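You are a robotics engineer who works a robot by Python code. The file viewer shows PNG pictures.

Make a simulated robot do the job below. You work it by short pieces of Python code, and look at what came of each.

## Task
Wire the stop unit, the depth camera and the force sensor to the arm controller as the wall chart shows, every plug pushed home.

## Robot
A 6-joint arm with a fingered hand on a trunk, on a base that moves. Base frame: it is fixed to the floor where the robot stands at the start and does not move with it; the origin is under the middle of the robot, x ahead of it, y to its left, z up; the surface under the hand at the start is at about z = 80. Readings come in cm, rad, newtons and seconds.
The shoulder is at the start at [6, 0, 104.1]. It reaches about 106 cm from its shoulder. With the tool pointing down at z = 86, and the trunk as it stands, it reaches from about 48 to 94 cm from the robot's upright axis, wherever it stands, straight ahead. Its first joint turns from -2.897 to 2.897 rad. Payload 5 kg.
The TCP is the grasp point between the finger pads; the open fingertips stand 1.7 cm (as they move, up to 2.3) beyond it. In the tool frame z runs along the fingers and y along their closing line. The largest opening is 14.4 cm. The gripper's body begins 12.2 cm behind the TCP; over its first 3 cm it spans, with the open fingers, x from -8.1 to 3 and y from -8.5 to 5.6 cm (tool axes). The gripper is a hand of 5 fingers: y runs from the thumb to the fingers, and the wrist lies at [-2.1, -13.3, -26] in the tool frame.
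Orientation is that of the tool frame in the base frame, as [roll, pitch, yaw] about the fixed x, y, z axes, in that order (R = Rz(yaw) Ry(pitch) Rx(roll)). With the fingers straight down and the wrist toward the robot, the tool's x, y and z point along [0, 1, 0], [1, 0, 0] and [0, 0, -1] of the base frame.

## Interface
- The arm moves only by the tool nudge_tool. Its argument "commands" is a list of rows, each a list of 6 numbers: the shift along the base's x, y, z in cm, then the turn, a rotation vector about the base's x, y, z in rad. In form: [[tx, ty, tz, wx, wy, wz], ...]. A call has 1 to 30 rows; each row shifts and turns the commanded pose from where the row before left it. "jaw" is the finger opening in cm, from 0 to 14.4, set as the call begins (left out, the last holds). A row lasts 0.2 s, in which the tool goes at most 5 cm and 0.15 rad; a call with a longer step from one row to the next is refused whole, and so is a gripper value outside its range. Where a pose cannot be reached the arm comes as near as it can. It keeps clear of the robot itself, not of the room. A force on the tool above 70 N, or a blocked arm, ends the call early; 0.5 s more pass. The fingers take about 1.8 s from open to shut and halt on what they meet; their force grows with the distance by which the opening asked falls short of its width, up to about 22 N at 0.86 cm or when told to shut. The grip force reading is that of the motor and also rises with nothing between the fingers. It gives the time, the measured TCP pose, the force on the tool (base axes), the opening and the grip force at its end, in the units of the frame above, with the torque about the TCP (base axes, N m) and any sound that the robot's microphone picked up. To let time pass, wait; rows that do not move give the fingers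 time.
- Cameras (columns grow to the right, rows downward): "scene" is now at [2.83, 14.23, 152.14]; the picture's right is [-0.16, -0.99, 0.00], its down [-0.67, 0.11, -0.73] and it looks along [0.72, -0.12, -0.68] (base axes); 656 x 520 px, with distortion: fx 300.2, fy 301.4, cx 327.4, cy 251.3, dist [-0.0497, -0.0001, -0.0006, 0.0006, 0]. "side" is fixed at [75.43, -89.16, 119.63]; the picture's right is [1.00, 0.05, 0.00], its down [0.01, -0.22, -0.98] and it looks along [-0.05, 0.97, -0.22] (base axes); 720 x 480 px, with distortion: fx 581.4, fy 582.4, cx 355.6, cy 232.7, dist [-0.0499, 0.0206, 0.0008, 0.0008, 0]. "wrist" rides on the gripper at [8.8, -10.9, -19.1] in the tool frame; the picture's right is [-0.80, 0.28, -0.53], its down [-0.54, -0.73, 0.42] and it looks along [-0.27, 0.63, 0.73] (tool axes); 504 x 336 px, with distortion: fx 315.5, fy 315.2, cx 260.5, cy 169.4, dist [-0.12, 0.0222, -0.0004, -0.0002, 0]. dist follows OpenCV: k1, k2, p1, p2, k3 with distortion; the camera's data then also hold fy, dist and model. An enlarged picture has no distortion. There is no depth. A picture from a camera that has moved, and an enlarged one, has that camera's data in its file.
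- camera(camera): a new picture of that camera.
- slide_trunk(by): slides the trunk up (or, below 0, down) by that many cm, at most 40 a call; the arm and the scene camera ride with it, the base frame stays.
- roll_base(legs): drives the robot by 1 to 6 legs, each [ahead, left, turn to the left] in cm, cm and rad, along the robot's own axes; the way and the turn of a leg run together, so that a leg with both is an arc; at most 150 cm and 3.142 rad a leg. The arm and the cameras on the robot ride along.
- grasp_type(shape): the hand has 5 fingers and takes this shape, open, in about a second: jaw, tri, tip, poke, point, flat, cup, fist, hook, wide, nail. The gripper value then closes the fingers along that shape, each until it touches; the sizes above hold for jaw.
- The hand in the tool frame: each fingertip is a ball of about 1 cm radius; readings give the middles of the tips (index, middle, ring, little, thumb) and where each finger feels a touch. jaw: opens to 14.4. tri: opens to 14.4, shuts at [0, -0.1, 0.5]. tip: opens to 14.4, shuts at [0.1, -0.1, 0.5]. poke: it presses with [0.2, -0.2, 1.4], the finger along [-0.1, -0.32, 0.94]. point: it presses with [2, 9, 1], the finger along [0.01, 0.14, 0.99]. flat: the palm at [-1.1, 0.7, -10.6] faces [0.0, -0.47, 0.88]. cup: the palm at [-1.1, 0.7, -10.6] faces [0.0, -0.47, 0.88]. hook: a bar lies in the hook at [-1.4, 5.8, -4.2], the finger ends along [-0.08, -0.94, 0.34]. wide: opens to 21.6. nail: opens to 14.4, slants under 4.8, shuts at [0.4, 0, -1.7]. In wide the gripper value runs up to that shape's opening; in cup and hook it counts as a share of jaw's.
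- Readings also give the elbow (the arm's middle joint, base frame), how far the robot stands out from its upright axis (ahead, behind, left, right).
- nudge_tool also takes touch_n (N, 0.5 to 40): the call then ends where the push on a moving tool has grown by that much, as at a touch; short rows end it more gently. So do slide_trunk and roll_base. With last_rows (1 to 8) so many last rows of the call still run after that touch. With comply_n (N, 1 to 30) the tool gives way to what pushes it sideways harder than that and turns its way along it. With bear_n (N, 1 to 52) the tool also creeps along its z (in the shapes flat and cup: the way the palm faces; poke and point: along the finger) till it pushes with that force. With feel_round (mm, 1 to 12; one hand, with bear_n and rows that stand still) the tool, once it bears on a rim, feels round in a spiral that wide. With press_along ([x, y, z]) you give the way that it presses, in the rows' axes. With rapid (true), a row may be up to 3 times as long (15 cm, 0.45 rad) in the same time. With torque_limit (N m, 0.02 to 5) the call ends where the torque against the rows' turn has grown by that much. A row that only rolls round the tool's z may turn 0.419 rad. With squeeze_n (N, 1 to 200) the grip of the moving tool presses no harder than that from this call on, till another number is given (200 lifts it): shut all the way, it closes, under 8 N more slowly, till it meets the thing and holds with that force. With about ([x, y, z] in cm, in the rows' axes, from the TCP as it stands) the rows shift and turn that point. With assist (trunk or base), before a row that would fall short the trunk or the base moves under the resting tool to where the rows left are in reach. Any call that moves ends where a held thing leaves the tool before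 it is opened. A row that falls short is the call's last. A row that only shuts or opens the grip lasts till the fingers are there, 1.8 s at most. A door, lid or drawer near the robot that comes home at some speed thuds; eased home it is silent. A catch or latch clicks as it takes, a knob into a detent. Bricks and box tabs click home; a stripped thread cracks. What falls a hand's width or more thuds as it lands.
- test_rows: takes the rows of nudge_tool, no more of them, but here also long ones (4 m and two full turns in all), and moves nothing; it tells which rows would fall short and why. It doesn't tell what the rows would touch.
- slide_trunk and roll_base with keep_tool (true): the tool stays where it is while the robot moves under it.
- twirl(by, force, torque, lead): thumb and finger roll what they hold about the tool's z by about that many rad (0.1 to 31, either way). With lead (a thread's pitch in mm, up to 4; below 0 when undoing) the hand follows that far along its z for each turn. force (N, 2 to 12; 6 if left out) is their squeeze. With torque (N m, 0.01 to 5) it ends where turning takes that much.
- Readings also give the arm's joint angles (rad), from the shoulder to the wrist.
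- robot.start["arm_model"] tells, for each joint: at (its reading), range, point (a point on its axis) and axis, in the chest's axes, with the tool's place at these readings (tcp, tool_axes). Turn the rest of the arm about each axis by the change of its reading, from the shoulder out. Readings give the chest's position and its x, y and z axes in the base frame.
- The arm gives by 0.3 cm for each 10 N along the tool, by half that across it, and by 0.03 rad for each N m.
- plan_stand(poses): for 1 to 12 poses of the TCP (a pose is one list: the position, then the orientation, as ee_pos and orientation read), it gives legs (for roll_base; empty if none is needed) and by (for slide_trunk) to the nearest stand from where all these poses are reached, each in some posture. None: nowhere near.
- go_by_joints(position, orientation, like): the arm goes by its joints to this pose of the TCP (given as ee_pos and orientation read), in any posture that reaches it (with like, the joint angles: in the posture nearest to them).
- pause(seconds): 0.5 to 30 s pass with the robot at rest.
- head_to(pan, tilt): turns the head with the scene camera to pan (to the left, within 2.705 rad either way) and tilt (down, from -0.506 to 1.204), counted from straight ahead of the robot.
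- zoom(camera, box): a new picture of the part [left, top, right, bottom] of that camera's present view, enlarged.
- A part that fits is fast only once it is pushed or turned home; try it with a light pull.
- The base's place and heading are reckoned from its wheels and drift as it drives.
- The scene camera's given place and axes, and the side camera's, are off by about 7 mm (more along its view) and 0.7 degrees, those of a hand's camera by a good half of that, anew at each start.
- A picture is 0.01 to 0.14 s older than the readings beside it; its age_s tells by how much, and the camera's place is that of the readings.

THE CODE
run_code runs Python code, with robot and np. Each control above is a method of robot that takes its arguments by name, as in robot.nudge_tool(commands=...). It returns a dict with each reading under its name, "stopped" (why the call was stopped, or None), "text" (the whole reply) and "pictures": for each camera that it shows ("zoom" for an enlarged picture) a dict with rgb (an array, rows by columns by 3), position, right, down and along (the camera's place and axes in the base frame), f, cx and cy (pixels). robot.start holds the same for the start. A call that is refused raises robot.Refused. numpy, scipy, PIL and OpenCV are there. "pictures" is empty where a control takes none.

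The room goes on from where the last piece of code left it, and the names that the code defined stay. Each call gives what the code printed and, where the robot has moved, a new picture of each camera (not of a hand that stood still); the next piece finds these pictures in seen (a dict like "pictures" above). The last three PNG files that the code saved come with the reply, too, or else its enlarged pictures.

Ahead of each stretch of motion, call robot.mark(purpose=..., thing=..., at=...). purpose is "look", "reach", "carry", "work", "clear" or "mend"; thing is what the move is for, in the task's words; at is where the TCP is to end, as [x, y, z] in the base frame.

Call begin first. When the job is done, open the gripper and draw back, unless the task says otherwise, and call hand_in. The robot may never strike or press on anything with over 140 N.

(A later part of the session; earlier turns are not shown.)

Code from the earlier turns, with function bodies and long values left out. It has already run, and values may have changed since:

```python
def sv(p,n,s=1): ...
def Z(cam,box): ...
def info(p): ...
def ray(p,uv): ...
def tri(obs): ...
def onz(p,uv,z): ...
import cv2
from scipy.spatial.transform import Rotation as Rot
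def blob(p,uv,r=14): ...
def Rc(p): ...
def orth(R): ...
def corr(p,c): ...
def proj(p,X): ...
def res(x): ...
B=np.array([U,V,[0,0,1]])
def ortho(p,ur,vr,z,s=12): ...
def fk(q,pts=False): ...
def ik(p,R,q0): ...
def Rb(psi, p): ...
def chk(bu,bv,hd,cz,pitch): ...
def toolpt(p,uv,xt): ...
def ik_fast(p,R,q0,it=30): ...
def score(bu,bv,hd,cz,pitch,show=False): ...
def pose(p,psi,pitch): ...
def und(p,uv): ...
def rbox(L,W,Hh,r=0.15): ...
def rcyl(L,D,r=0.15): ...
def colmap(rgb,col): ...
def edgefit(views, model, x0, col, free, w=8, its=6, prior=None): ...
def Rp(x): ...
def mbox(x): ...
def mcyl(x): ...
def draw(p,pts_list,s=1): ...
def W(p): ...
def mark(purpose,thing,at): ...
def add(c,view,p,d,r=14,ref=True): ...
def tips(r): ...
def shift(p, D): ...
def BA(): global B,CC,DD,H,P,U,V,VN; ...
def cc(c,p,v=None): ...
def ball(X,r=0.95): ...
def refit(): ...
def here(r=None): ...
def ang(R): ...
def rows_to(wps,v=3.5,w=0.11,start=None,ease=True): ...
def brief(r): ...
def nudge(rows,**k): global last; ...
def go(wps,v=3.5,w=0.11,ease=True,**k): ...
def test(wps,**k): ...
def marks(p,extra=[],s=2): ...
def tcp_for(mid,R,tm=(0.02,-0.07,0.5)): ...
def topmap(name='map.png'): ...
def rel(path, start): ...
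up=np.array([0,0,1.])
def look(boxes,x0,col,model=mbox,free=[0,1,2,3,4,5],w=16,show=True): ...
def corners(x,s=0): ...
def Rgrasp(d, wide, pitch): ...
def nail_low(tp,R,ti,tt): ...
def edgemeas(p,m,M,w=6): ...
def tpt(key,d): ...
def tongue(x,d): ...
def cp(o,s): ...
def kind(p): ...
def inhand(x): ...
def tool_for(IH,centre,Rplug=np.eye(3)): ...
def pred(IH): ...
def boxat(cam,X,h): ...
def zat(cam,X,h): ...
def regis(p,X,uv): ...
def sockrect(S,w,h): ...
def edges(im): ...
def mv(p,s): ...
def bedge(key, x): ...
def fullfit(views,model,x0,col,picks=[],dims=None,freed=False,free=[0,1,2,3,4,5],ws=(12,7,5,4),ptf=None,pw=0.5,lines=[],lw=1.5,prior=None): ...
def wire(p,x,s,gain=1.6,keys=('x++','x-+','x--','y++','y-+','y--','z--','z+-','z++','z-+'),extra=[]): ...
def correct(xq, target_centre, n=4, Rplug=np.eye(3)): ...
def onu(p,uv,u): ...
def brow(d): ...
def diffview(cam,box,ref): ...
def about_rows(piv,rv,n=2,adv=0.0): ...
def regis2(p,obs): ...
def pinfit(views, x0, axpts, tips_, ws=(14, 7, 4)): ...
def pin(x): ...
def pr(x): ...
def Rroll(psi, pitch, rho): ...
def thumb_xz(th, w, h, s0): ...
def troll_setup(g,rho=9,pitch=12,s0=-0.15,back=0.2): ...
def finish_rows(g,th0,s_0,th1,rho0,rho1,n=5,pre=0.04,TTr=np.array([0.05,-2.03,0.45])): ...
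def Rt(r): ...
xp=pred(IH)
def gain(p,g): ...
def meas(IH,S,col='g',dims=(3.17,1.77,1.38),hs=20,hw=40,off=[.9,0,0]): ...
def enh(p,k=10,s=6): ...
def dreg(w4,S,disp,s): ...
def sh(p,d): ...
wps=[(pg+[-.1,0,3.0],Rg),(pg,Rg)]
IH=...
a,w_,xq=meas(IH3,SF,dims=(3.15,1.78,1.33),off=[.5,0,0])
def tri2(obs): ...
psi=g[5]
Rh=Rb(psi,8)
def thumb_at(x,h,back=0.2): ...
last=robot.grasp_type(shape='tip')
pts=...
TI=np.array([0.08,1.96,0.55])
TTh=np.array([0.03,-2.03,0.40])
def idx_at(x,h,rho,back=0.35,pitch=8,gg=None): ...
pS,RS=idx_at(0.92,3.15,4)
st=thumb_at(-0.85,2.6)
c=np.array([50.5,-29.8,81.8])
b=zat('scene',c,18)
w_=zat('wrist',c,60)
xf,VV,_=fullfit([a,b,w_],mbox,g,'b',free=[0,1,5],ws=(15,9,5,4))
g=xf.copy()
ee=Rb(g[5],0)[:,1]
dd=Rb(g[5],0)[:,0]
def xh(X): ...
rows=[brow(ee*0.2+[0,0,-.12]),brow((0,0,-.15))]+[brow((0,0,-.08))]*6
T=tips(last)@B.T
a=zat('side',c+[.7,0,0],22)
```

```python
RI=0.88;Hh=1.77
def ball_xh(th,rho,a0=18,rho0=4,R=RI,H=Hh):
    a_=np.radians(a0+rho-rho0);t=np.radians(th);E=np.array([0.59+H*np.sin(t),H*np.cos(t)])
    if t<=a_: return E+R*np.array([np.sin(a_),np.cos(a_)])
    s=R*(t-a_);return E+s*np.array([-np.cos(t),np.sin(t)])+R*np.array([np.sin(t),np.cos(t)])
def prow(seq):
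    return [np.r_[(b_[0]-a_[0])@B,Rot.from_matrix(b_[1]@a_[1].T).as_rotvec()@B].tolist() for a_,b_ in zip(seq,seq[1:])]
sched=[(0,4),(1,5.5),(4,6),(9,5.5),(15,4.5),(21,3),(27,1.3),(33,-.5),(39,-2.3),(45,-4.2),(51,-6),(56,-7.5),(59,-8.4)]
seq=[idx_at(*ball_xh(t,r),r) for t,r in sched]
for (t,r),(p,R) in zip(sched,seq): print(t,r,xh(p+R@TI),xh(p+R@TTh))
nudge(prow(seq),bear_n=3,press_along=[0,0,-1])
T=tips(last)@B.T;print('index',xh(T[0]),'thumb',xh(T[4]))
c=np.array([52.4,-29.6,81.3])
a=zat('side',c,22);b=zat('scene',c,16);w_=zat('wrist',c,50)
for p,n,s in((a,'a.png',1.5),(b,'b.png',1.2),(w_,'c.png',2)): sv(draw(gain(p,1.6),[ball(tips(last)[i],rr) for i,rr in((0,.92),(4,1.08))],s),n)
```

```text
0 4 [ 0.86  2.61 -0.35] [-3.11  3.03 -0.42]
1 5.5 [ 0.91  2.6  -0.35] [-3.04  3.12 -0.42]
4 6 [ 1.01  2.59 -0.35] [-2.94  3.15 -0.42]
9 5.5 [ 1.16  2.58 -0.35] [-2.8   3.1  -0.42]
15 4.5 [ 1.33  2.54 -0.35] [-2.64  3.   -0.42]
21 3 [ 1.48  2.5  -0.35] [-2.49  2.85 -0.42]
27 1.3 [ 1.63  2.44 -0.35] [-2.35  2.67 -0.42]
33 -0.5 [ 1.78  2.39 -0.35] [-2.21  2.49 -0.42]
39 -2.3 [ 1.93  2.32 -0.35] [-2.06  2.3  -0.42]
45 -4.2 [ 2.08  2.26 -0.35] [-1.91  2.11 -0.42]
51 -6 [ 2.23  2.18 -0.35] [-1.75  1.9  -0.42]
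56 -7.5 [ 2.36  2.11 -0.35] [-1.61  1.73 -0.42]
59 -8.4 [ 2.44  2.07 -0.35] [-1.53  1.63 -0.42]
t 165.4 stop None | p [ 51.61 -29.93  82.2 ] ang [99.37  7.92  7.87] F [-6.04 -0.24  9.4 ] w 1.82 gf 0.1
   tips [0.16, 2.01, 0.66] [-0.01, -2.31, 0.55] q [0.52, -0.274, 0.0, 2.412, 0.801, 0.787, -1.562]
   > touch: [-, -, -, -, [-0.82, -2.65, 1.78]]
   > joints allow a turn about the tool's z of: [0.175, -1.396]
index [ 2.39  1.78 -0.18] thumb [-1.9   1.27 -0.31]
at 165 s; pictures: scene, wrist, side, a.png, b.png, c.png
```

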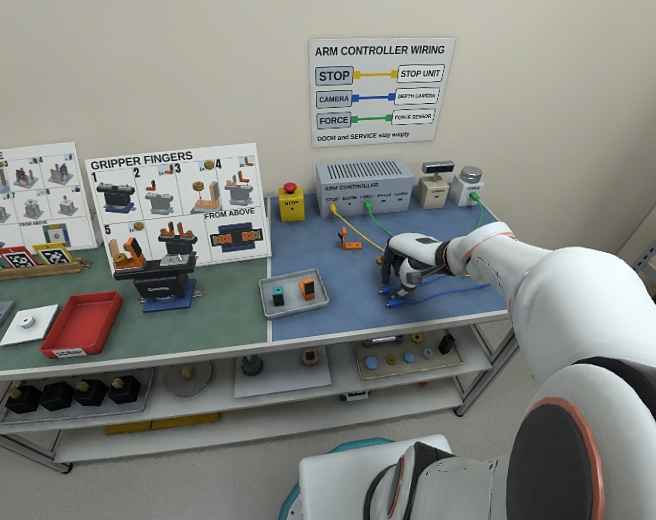

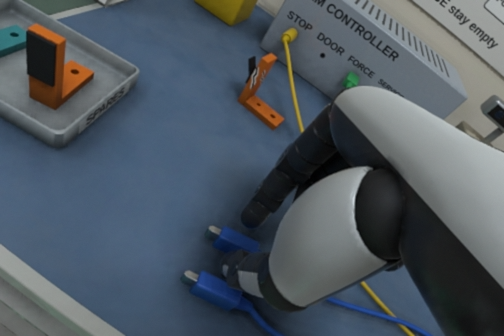

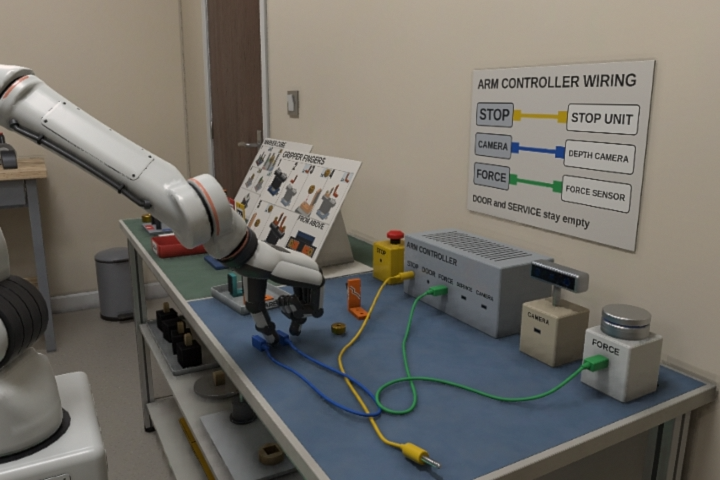

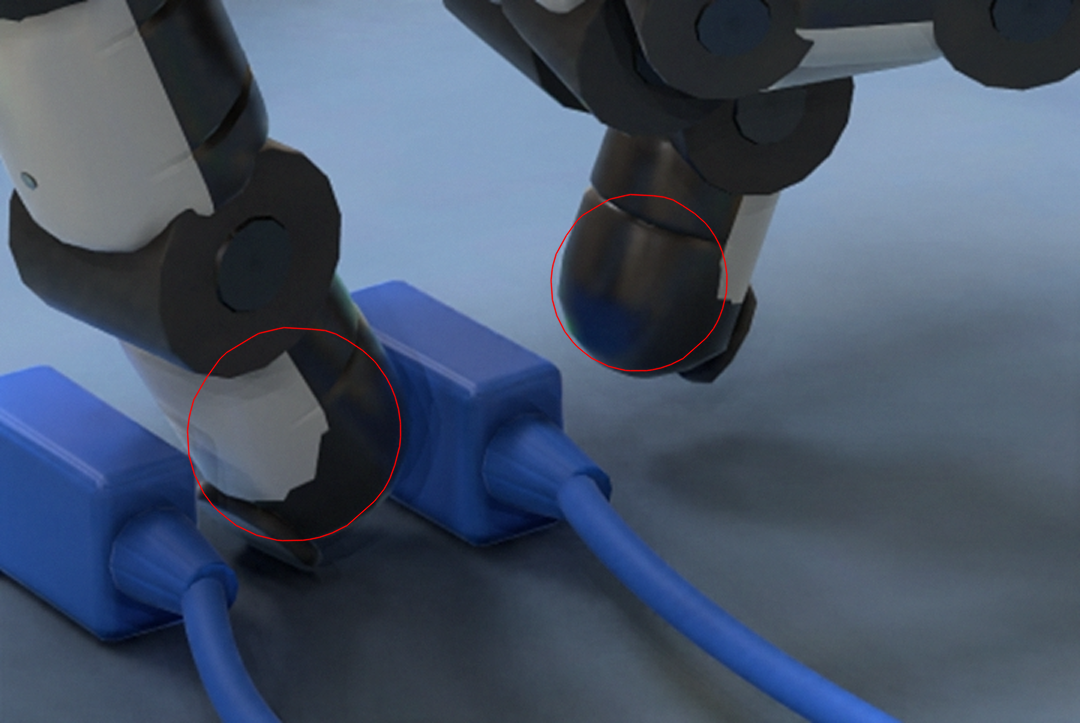

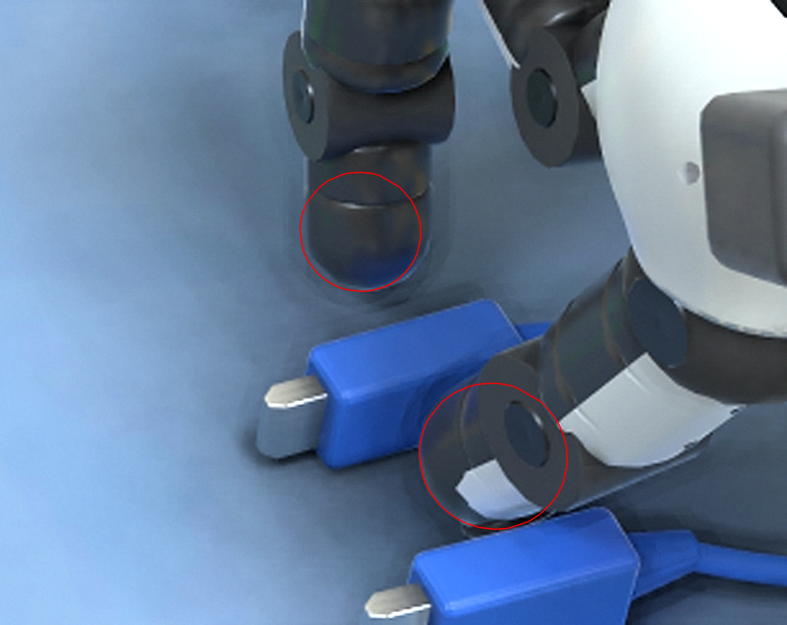

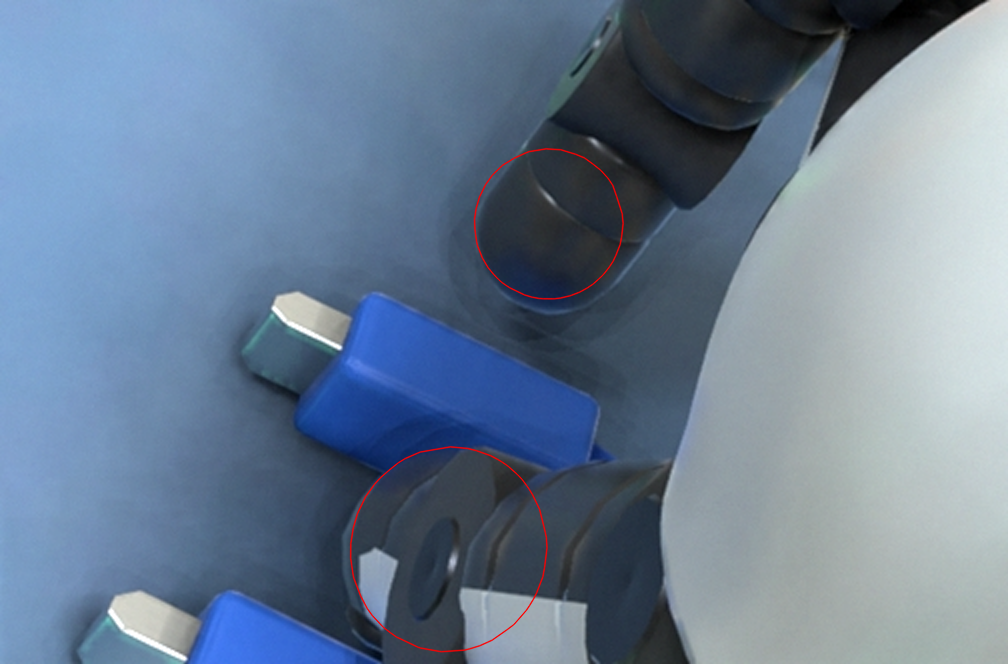

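```python
xf,VV,_=fullfit([a,b,w_],mbox,g,'b',free=[0,1,5],ws=(15,9,5,4));g=xf.copy()
ee=Rb(g[5],0)[:,1];dd=Rb(g[5],0)[:,0]
s_=zat('side',np.array([66,-52,81.]),95)
pts=[W(np.array([u,v,80.1]))[None] for u in range(50,85,5) for v in range(-65,-34,5)]
sv(draw(gain(s_,1.6),pts,1.5),'a.png')
sv(ortho(gain(cc('side',Z('side',[230,290,680,480])),1.6),(40,90),(-76,-18),80.3),'b.png')
```

```text
fit [ 51.22 -29.58  80.98  -0.8    0.03 100.71   3.14   1.18   1.75] sd [0.03 0.06 0.19] 
 shift [-0.01 -0.    0.08  0.03  0.    0.07  0.11 -0.1  -0.32] n [69, 88, 78] med 0.16 
at 165 s; pictures: a.png, b.png
```

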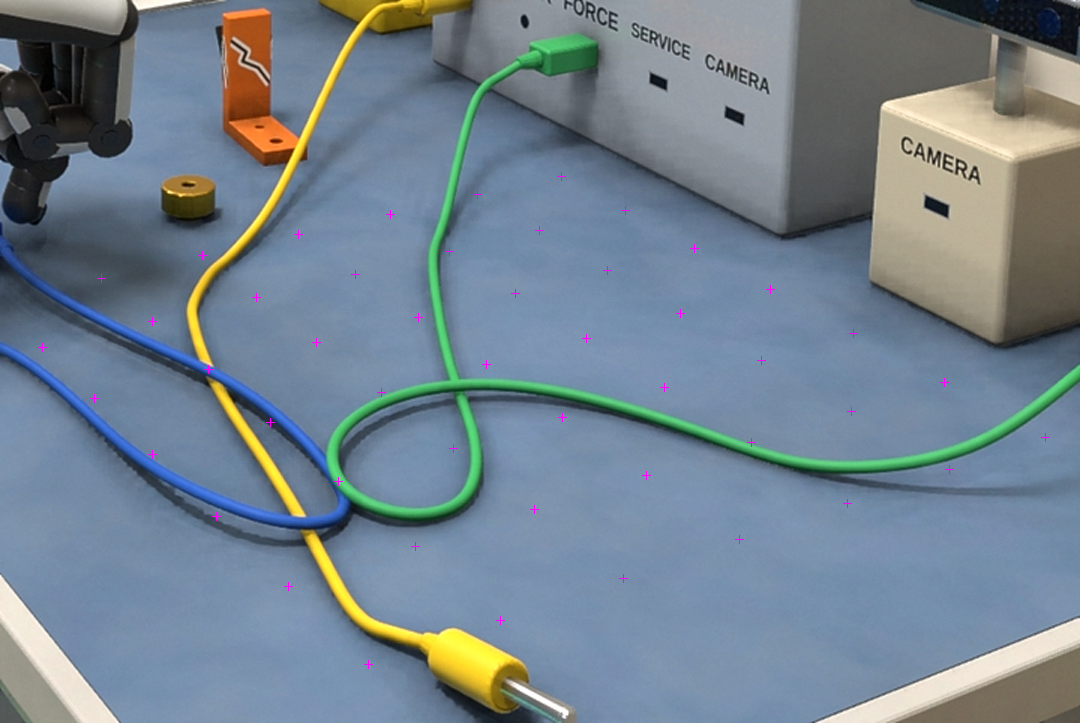

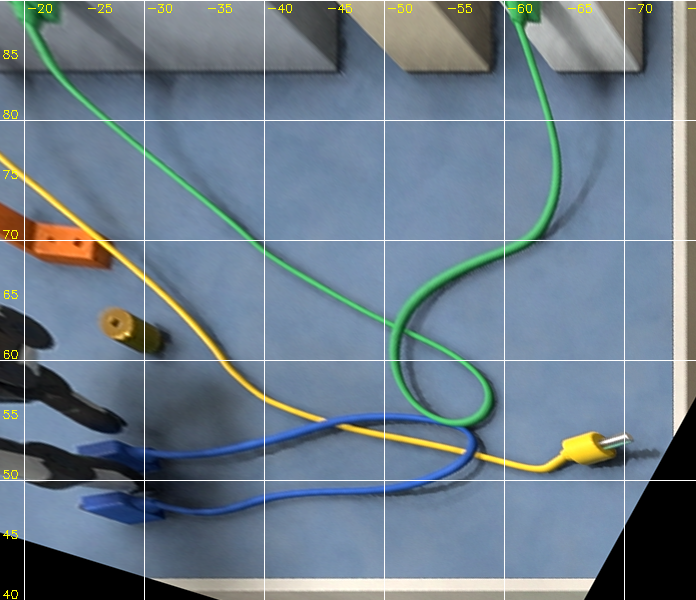

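```python
Rg=Rb(g[5],8);mid=np.r_[g[:2],80.07+1.38]-0.35*dd
pg=tcp_for(mid,Rg)
mark('reach','blue plug for the depth camera',pg)
p_,R_=here()
# the commanded pose lies about 0.25 cm under the measured one (9 N on the mat)
rows=rows_to([(p_+[0,0,.15],R_),(pg,Rg)],v=0.4,w=0.05,start=(p_+[0.1,0,-0.2],R_),ease=False)
nudge(rows)
T=tips(last)@B.T;print('index',xh(T[0]),'thumb',xh(T[4]))
```

```text
t 166.6 stop None | p [ 51.52 -29.81  81.83] ang [100.75   8.31   0.37] F [1.41 1.13 1.9 ] w 1.88 gf 0.0
   tips [0.16, 2.01, 0.66] [-0.01, -2.0, 0.41] q [0.471, -0.218, 0.0, 2.321, 0.56, 0.836, -1.346]
   > touch: [[-0.69, 2.08, 1.72], -, -, -, [-0.77, -2.18, 1.62]]
   > joints allow a turn about the tool's z of: [0.175, -1.571]
index [ 2.27  1.14 -0.02] thumb [-1.74  1.34 -0.23]
at 167 s; pictures: scene, wrist, side
```

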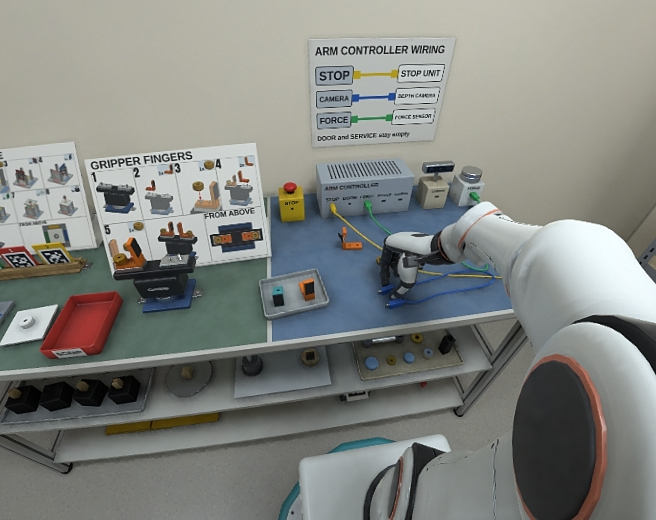

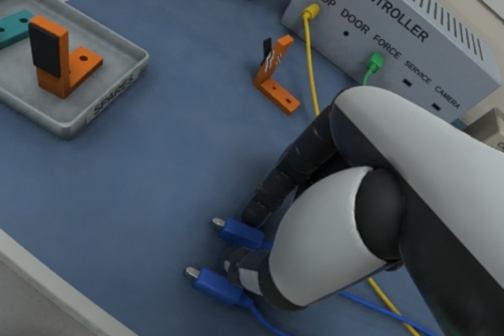

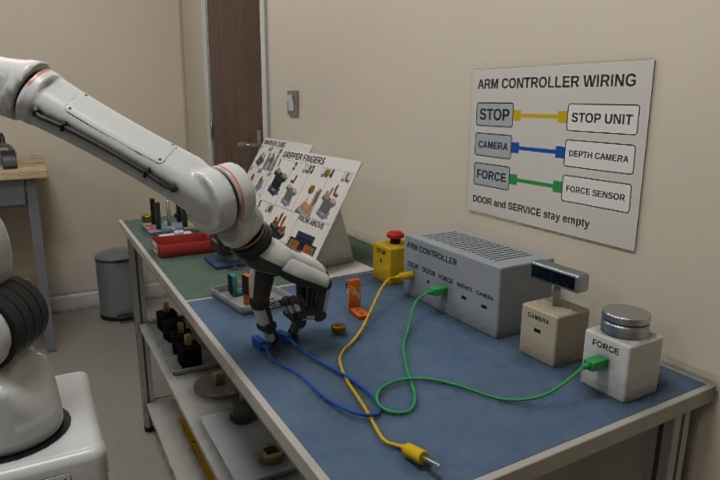

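```python
nudge([brow(-ee*0.22-dd*0.15+[0,0,.1]),[0]*6,[0]*6,[0]*6],jaw=0,squeeze_n=12)
T=tips(last)@B.T;print('index',xh(T[0]),'thumb',xh(T[4]))
assert last['gripper_width']>0.6
IH=inhand(g)
SC=B@P['camU']
pe,Re=tool_for(IH,[77.0,-56.7,82.0]);print(pe,ang(Re))
p_,R_=here()
wps=[(p_+[0,0,2],R_),(np.array([52.5,-31,92.]),Rb(92,8)),(np.array([61,-38,94.5]),Rb(55,8)),(np.array([72,-50,91.]),Rb(15,8)),(pe+[-.2,.3,2.5],Re),(pe,Re)]
test(wps)
mark('carry','blue plug to the mat before the depth camera',pe)
go(wps,v=3.0,w=0.10)
xp=pred(IH);c=xp[:3]
a=zat('side',c,26);b=zat('scene',c,18);w_=zat('wrist',c,50)
xq=np.r_[xp,g[6:]]
for p,n,s in ((a,'a.png',1.5),(b,'b.png',1.0),(w_,'c.png',2)): sv(draw(gain(p,1.6),[mbox(xq)],s),n)
```

```text
t 167.9 stop None | p [ 51.27 -30.12  81.82] ang [100.74   8.19   0.49] F [0.49 0.4  0.5 ] w 0.5 gf 11.8
   tips [0.21, 1.31, 0.57] [0.15, -1.44, 0.5] q [0.482, -0.222, 0.0, 2.325, 0.564, 0.843, -1.36]
   > mean force: [-0.73, 0.16, 1.62]
   > touch: [[0.13, 0.61, 0.58], -, -, -, [0.15, -0.59, 0.44]]
   > joints allow a turn about the tool's z of: [0.175, -1.571]
index [ 1.26  1.23 -0.25] thumb [-1.49  1.26 -0.32]
Traceback (most recent call last):
  File "code118", line 3, in <module>
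    assert last['gripper_width']>0.6
           ^^^^^^^^^^^^^^^^^^^^^^^^^
AssertionError
at 168 s; pictures: scene, wrist, side
```

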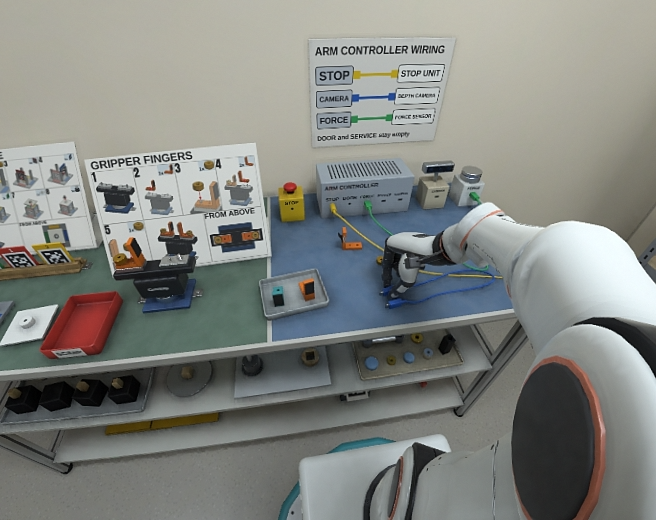

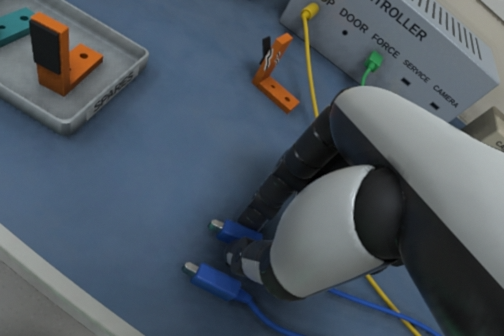

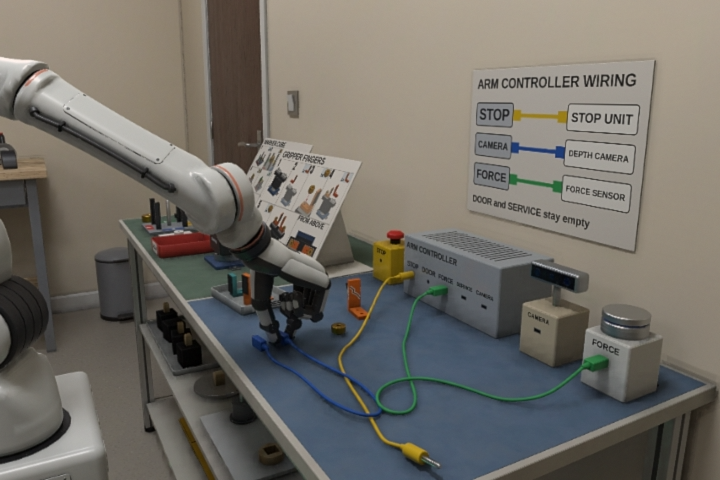

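```python
IH=inhand(g);IH=(np.array([IH[0][0],0.0,IH[0][2]]),IH[1])
SC=B@P['camU']
pe,Re=tool_for(IH,[77.0,-56.7,82.0]);print(pe,ang(Re))
p_,R_=here()
wps=[(p_+[0,0,2],R_),(np.array([52.5,-31,92.]),Rb(92,8)),(np.array([61,-38,94.5]),Rb(55,8)),(np.array([72,-50,91.]),Rb(15,8)),(pe+[-.2,.3,2.5],Re),(pe,Re)]
test(wps)
mark('carry','blue plug to the mat before the depth camera',pe)
go(wps,v=3.0,w=0.10)
xp=pred(IH);c=xp[:3]
a=zat('side',c,26);b=zat('scene',c,18);w_=zat('wrist',c,50)
xq=np.r_[xp,g[6:]]
for p,n,s in ((a,'a.png',1.5),(b,'b.png',1.0),(w_,'c.png',2)): sv(draw(gain(p,1.6),[mbox(xq)],s),n)
```

```text
in tool [0.41 0.05 0.91] [179.68  -8.22   0.03]
[ 76.46 -56.7   82.84] [ 0.03  8.22 -0.32]
every row is in reach
fingertips at the last pose, as now bent (base frame): [[95.9, -8.6, 82.2], [92.7, -8.4, 90.0], [90.5, -9.4, 90.7], [89.0, -10.3, 91.4], [94.3, -6.4, 82.4]]
t 173.6 stop None | p [ 76.61 -56.63  82.83] ang [ 0.16  8.08 -0.54] F [ 0.05  0.08 -0.1 ] w 0.28 gf 4.8
   tips [0.1, 1.37, 0.72] [0.19, -1.5, 0.43] q [0.323, 0.628, 0.0, 1.208, -0.998, 1.241, 1.215]
   > touch: [[0.21, 0.56, 0.69], -, -, -, [0.23, -0.64, 0.42]]
   > joints allow a turn about the tool's z of: [0.698, -0.873]
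at 174 s; pictures: scene, wrist, side, a.png, b.png, c.png
```

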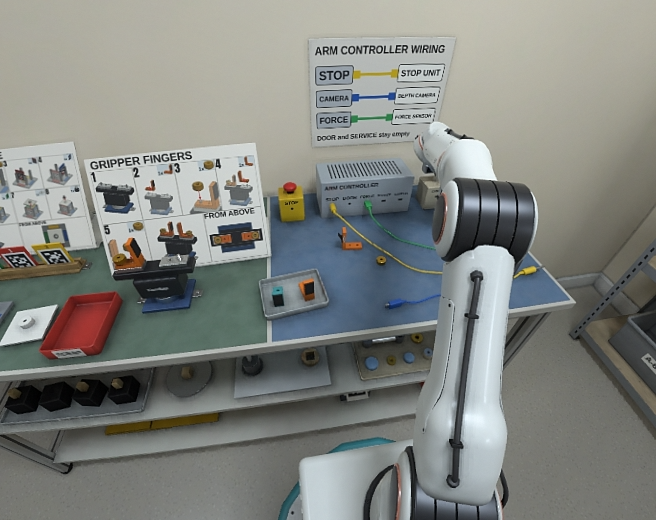

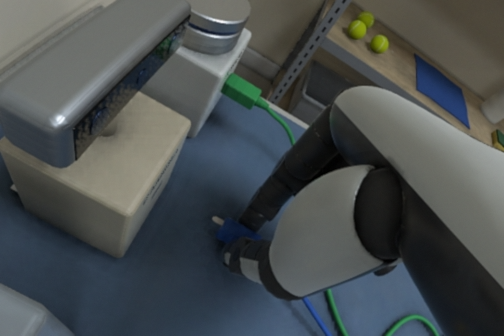

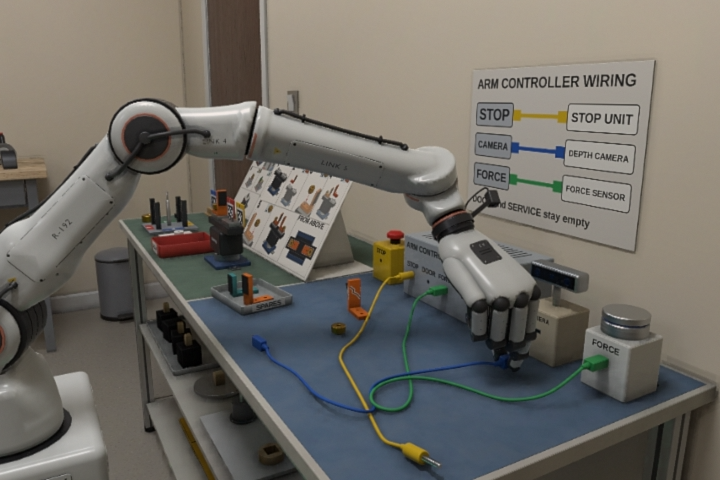

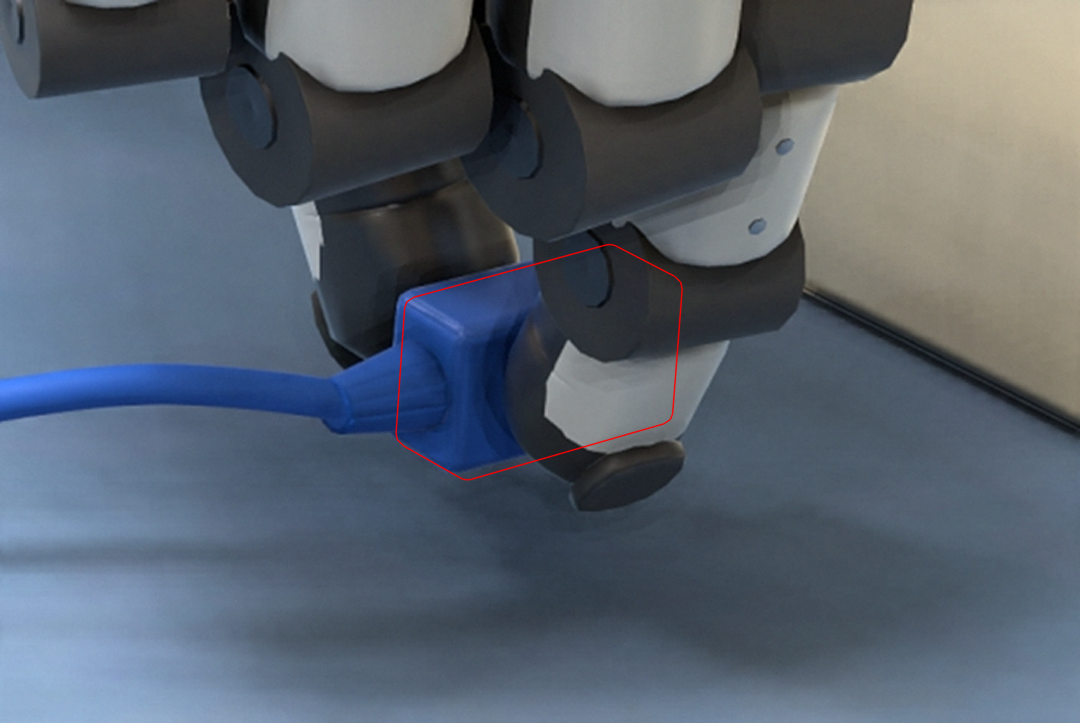

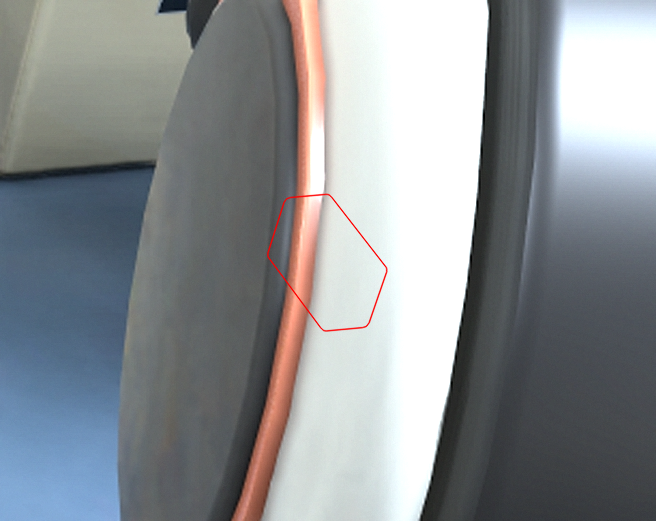

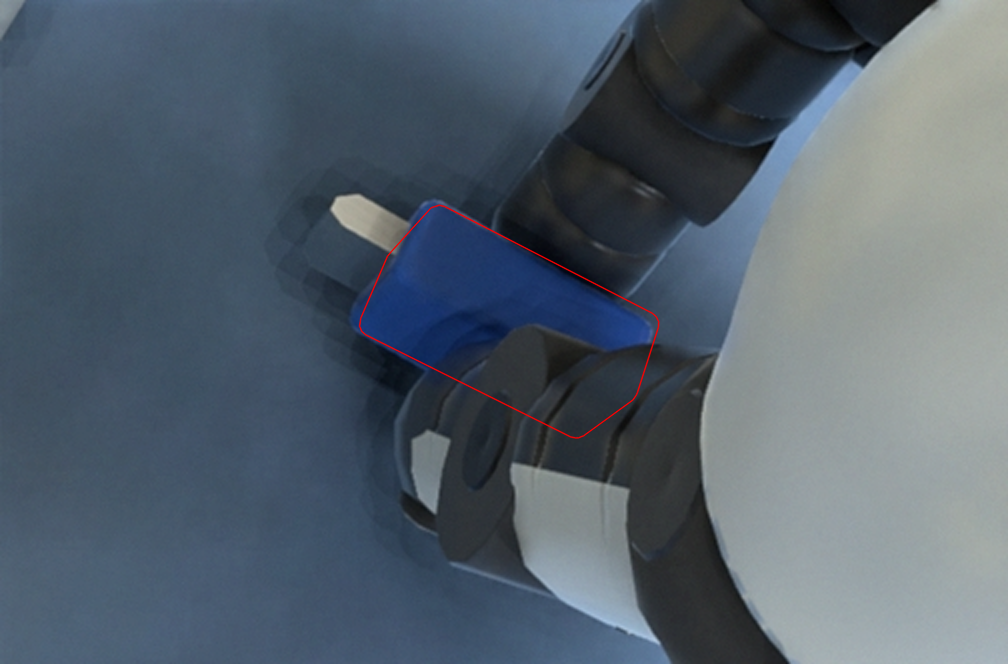

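```python
xf,VV,_=fullfit([a,w_],mbox,xq,'b',ws=(12,7,5,4));IH=inhand(xf)
nudge([brow((0,0,-.3))]*2+[brow((0,0,-.12))]*6,touch_n=2.5)
p_,R_=here();g=np.r_[pred(IH),g[6:]];print(g)
g[2:5]=[80.97,0,0]
TTh=np.array([0.03,-1.87,0.40]);TI=np.array([0.1,1.76,0.57])
def th_at(x,h,rho,back=0.45,pitch=8):
    R=Rroll(g[5],pitch,rho);F=Rb(g[5],0)
    return np.r_[g[:2],80.07]-back*F[:,0]+F[:,1]*x+up*h-R@TTh,R
pS,RS=th_at(-0.74,3.25,9)
mark('work','roll the blue plug for the depth camera flat',pS)
rows=[[0]*6]+rows_to([(p_+[0,0,1.7],R_),(np.r_[(p_[:2]+pS[:2])/2,pS[2]+.35],Rroll(g[5],8,4)),(pS,RS)],v=0.7,w=0.04)
nudge(rows,jaw=1.55)
c=g[:3]+[0,0,.6]
a=zat('side',c,26);w_=zat('wrist',c,50)
xf,VV,_=fullfit([a,w_],mbox,g,'b',ws=(15,9,5,4))
for p,n,s in zip(VV,('a.png','c.png'),(1.5,2)): sv(draw(gain(p,1.8),[ball(tips(last)[i],rr) for i,rr in((0,.92),(4,1.08))]+[mbox(xf)],s),n)
s_=zat('side',np.array([58,-53,81.]),40);sv(gain(s_,1.6),'b.png',1.3)
```

```text
fit [ 77.15 -56.52  81.99   2.85   1.03  -2.71   3.14   1.18   1.75] sd [0.07 0.08 0.05 1.59 0.64 0.56] 
 shift [ 0.    0.    0.03  0.02  0.04 -0.6 ] n [40, 29] med 0.25 
in tool [ 0.42 -0.1   0.91] [-178.11   -9.07    2.91]
t 175.9 stop stopped in row 8: the force on the tool changed by as much as was asked; the commanded pose now lies on the row's line, as far along as the tool got | p [ 76.48 -56.66  81.8 ] ang [-0.07  8.14 -0.54] F [0.79 0.33 1.5 ] w 0.24 gf 8.4
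   tips [0.2, 1.27, 0.72] [0.19, -1.5, 0.43] q [0.325, 0.635, 0.0, 1.222, -0.998, 1.218, 1.236]
   > touch: [[0.26, 0.62, 0.66], -, -, -, [0.09, -0.67, 0.6]]
   > joints allow a turn about the tool's z of: [0.698, -0.873]
   > stopped in row 8: the force on the tool changed by as much as was asked; the commanded pose now lies on the row's line, as far along as the tool got
[ 77.02 -56.56  80.96   2.85   0.97  -2.93   3.14   1.18   1.75]
t 179.2 stop None | p [ 76.43 -57.83  83.25] ang [-2.73  8.13 -9.22] F [-0.28  0.88  0.1 ] w 1.61 gf 0.1
   tips [0.12, 1.8, 0.57] [-0.02, -1.91, 0.49] q [0.391, 0.686, 0.0, 1.063, -0.841, 1.349, 1.049]
   > joints allow a turn about the tool's z of: [0.524, -2.443]
fit [ 77.3  -56.36  80.88  -6.62   2.59 -12.35   3.14   1.18   1.75] sd [0.1  0.12 0.07 3.67 2.43 4.81] 
 shift [ 0.01 -0.   -0.18  0.02  0.17  0.06] n [69, 8] med 0.15
at 179 s; pictures: scene, wrist, side, a.png, c.png, b.png
```

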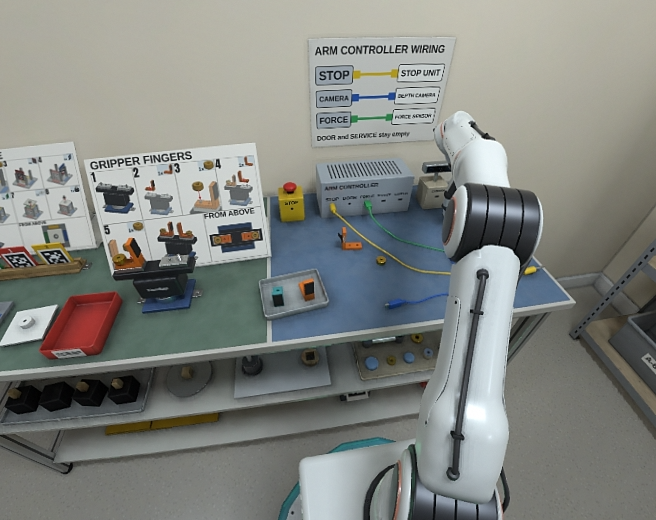

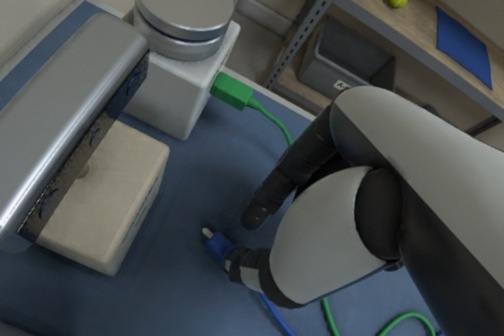

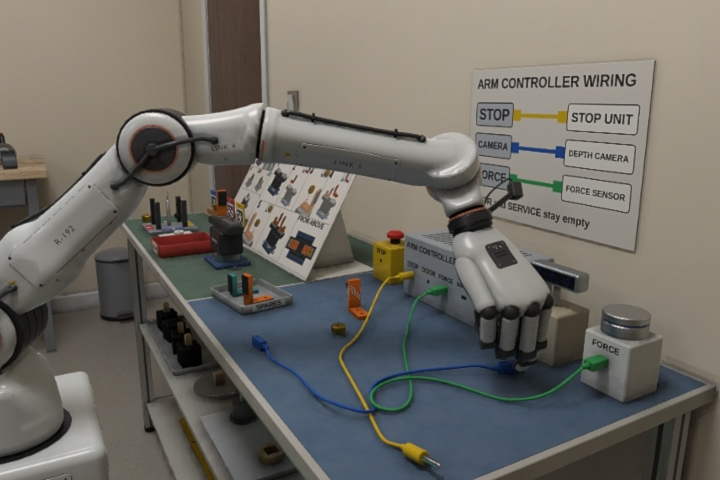

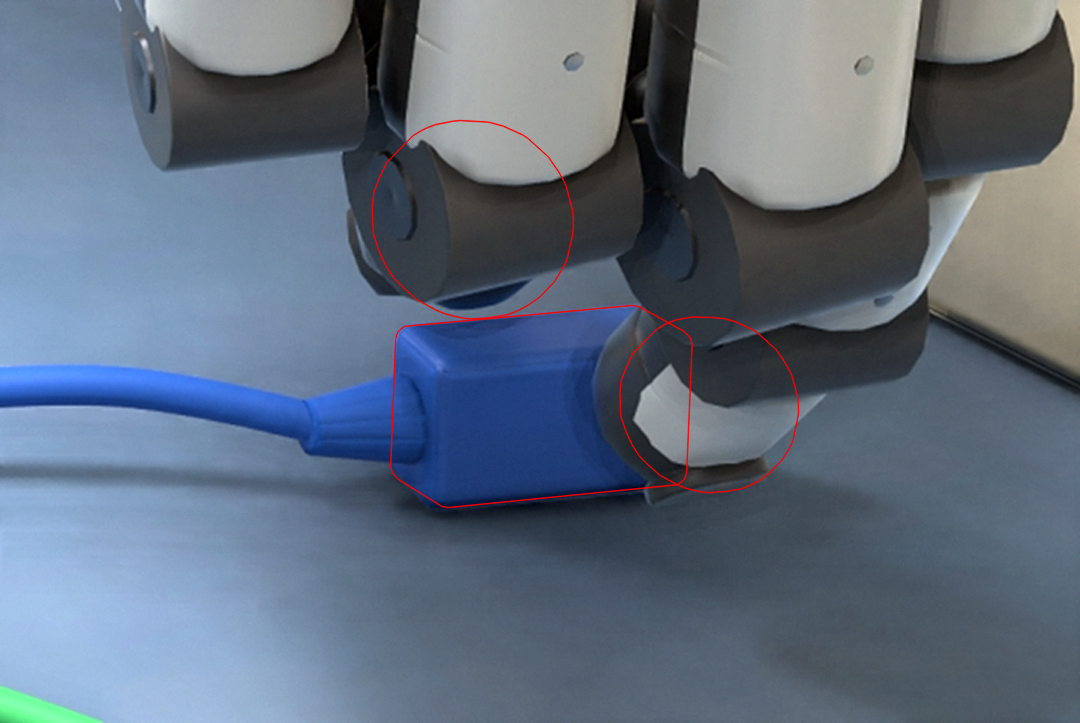

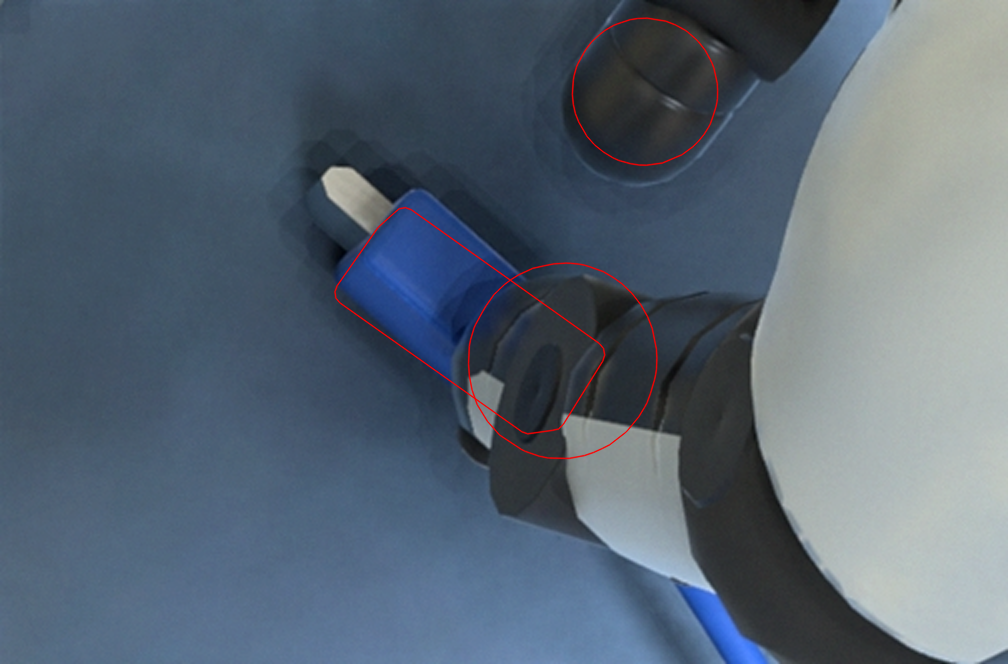

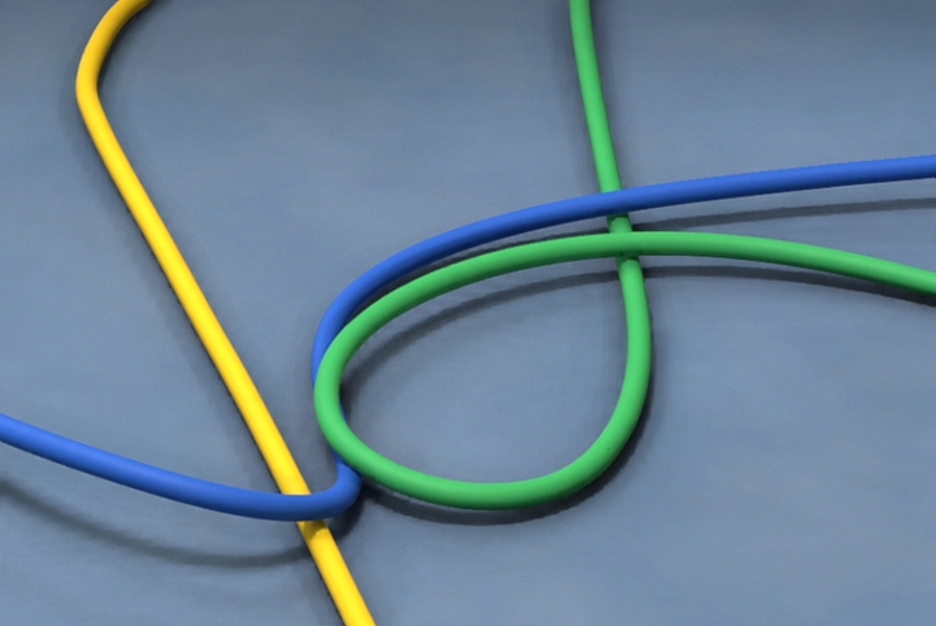

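```python
x0=g.copy();x0[:2]=[77.25,-56.5];x0[5]=-19
xf,VV,_=fullfit([a,w_],mbox,x0,'b',free=[0,1,4,5],ws=(12,9,5,4))
for p,n,s in zip(VV,('a.png','c.png'),(1.5,2)): sv(wire(p,xf,s,1.8),n)
```

```text
fit [ 77.18 -56.52  80.97   0.    -0.27 -17.93   3.14   1.18   1.75] sd [0.06 0.06 0.82 1.57] 
 shift [ 0.01 -0.01 -0.12  0.17  0.09  0.12] n [67, 10] med 0.11
at 179 s; pictures: a.png, c.png
```

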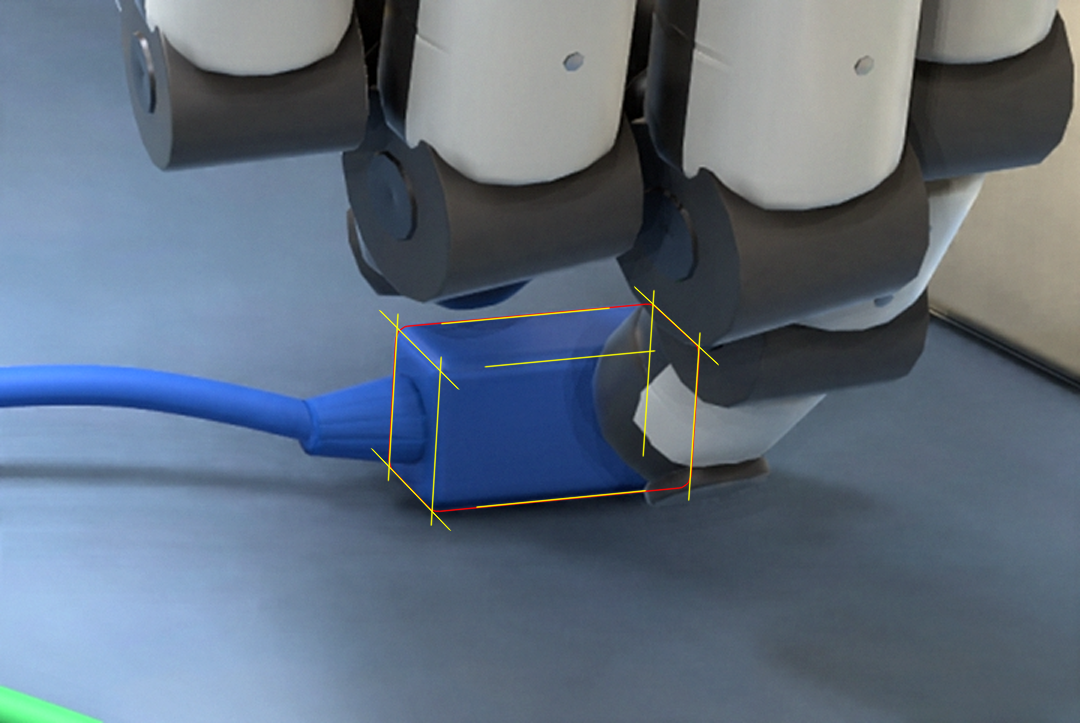

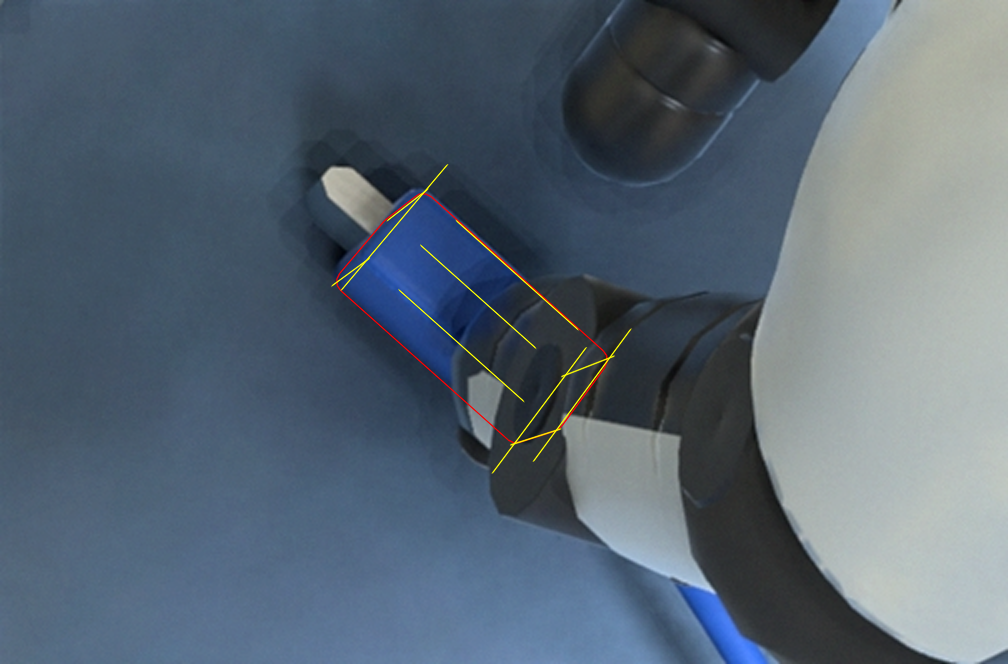

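```python
def colmap(rgb,col):
    f=cv2.GaussianBlur(rgb.astype(np.float32),(0,0),0.8);r,g_,b=f[...,0],f[...,1],f[...,2];s=r+g_+b+20
    return {'g':(g_-np.maximum(r,b))/s,'b':(b-g_)/s,'y':(np.minimum(r,g_)-b)/s}[col]
xf,VV,_=fullfit([a,gain(w_,2.5)],mbox,xf,'b',free=[0,1,5],ws=(7,5,4))
g=xf.copy();ee=Rb(g[5],0)[:,1];dd=Rb(g[5],0)[:,0]
dtrue=B@(VV[1]['position']-w_['position']);print('hand true - read',dtrue)
T=tips(last)@B.T;print('read',xh(T[0]),xh(T[4]));print('true',xh(T[0]+dtrue),xh(T[4]+dtrue))
p_,R_=here();print('cmd - read',pS-p_)
sv(wire(VV[1],xf,2,1.0),'c.png')
sv(draw(gain(a,1.8),[ball(tips(last)[i]+dtrue@B,rr) for i,rr in((0,.92),(4,1.08))],1.5),'a.png')
```

```text
fit [ 77.18 -56.52  80.97   0.    -0.27 -17.94   3.14   1.18   1.75] sd [0.06 0.06 0.4 ] 
 shift [ 0.01 -0.01  0.01  0.2   0.1  -0.19] n [67, 58] med 0.11 
hand true - read [-0.17  0.07  0.22]
read [3.05 2.35 0.32] [-0.43  3.   -0.78]
true [3.04 2.58 0.14] [-0.44  3.23 -0.97]
cmd - read [0.   0.13 0.16]
at 179 s; pictures: c.png, a.png
```

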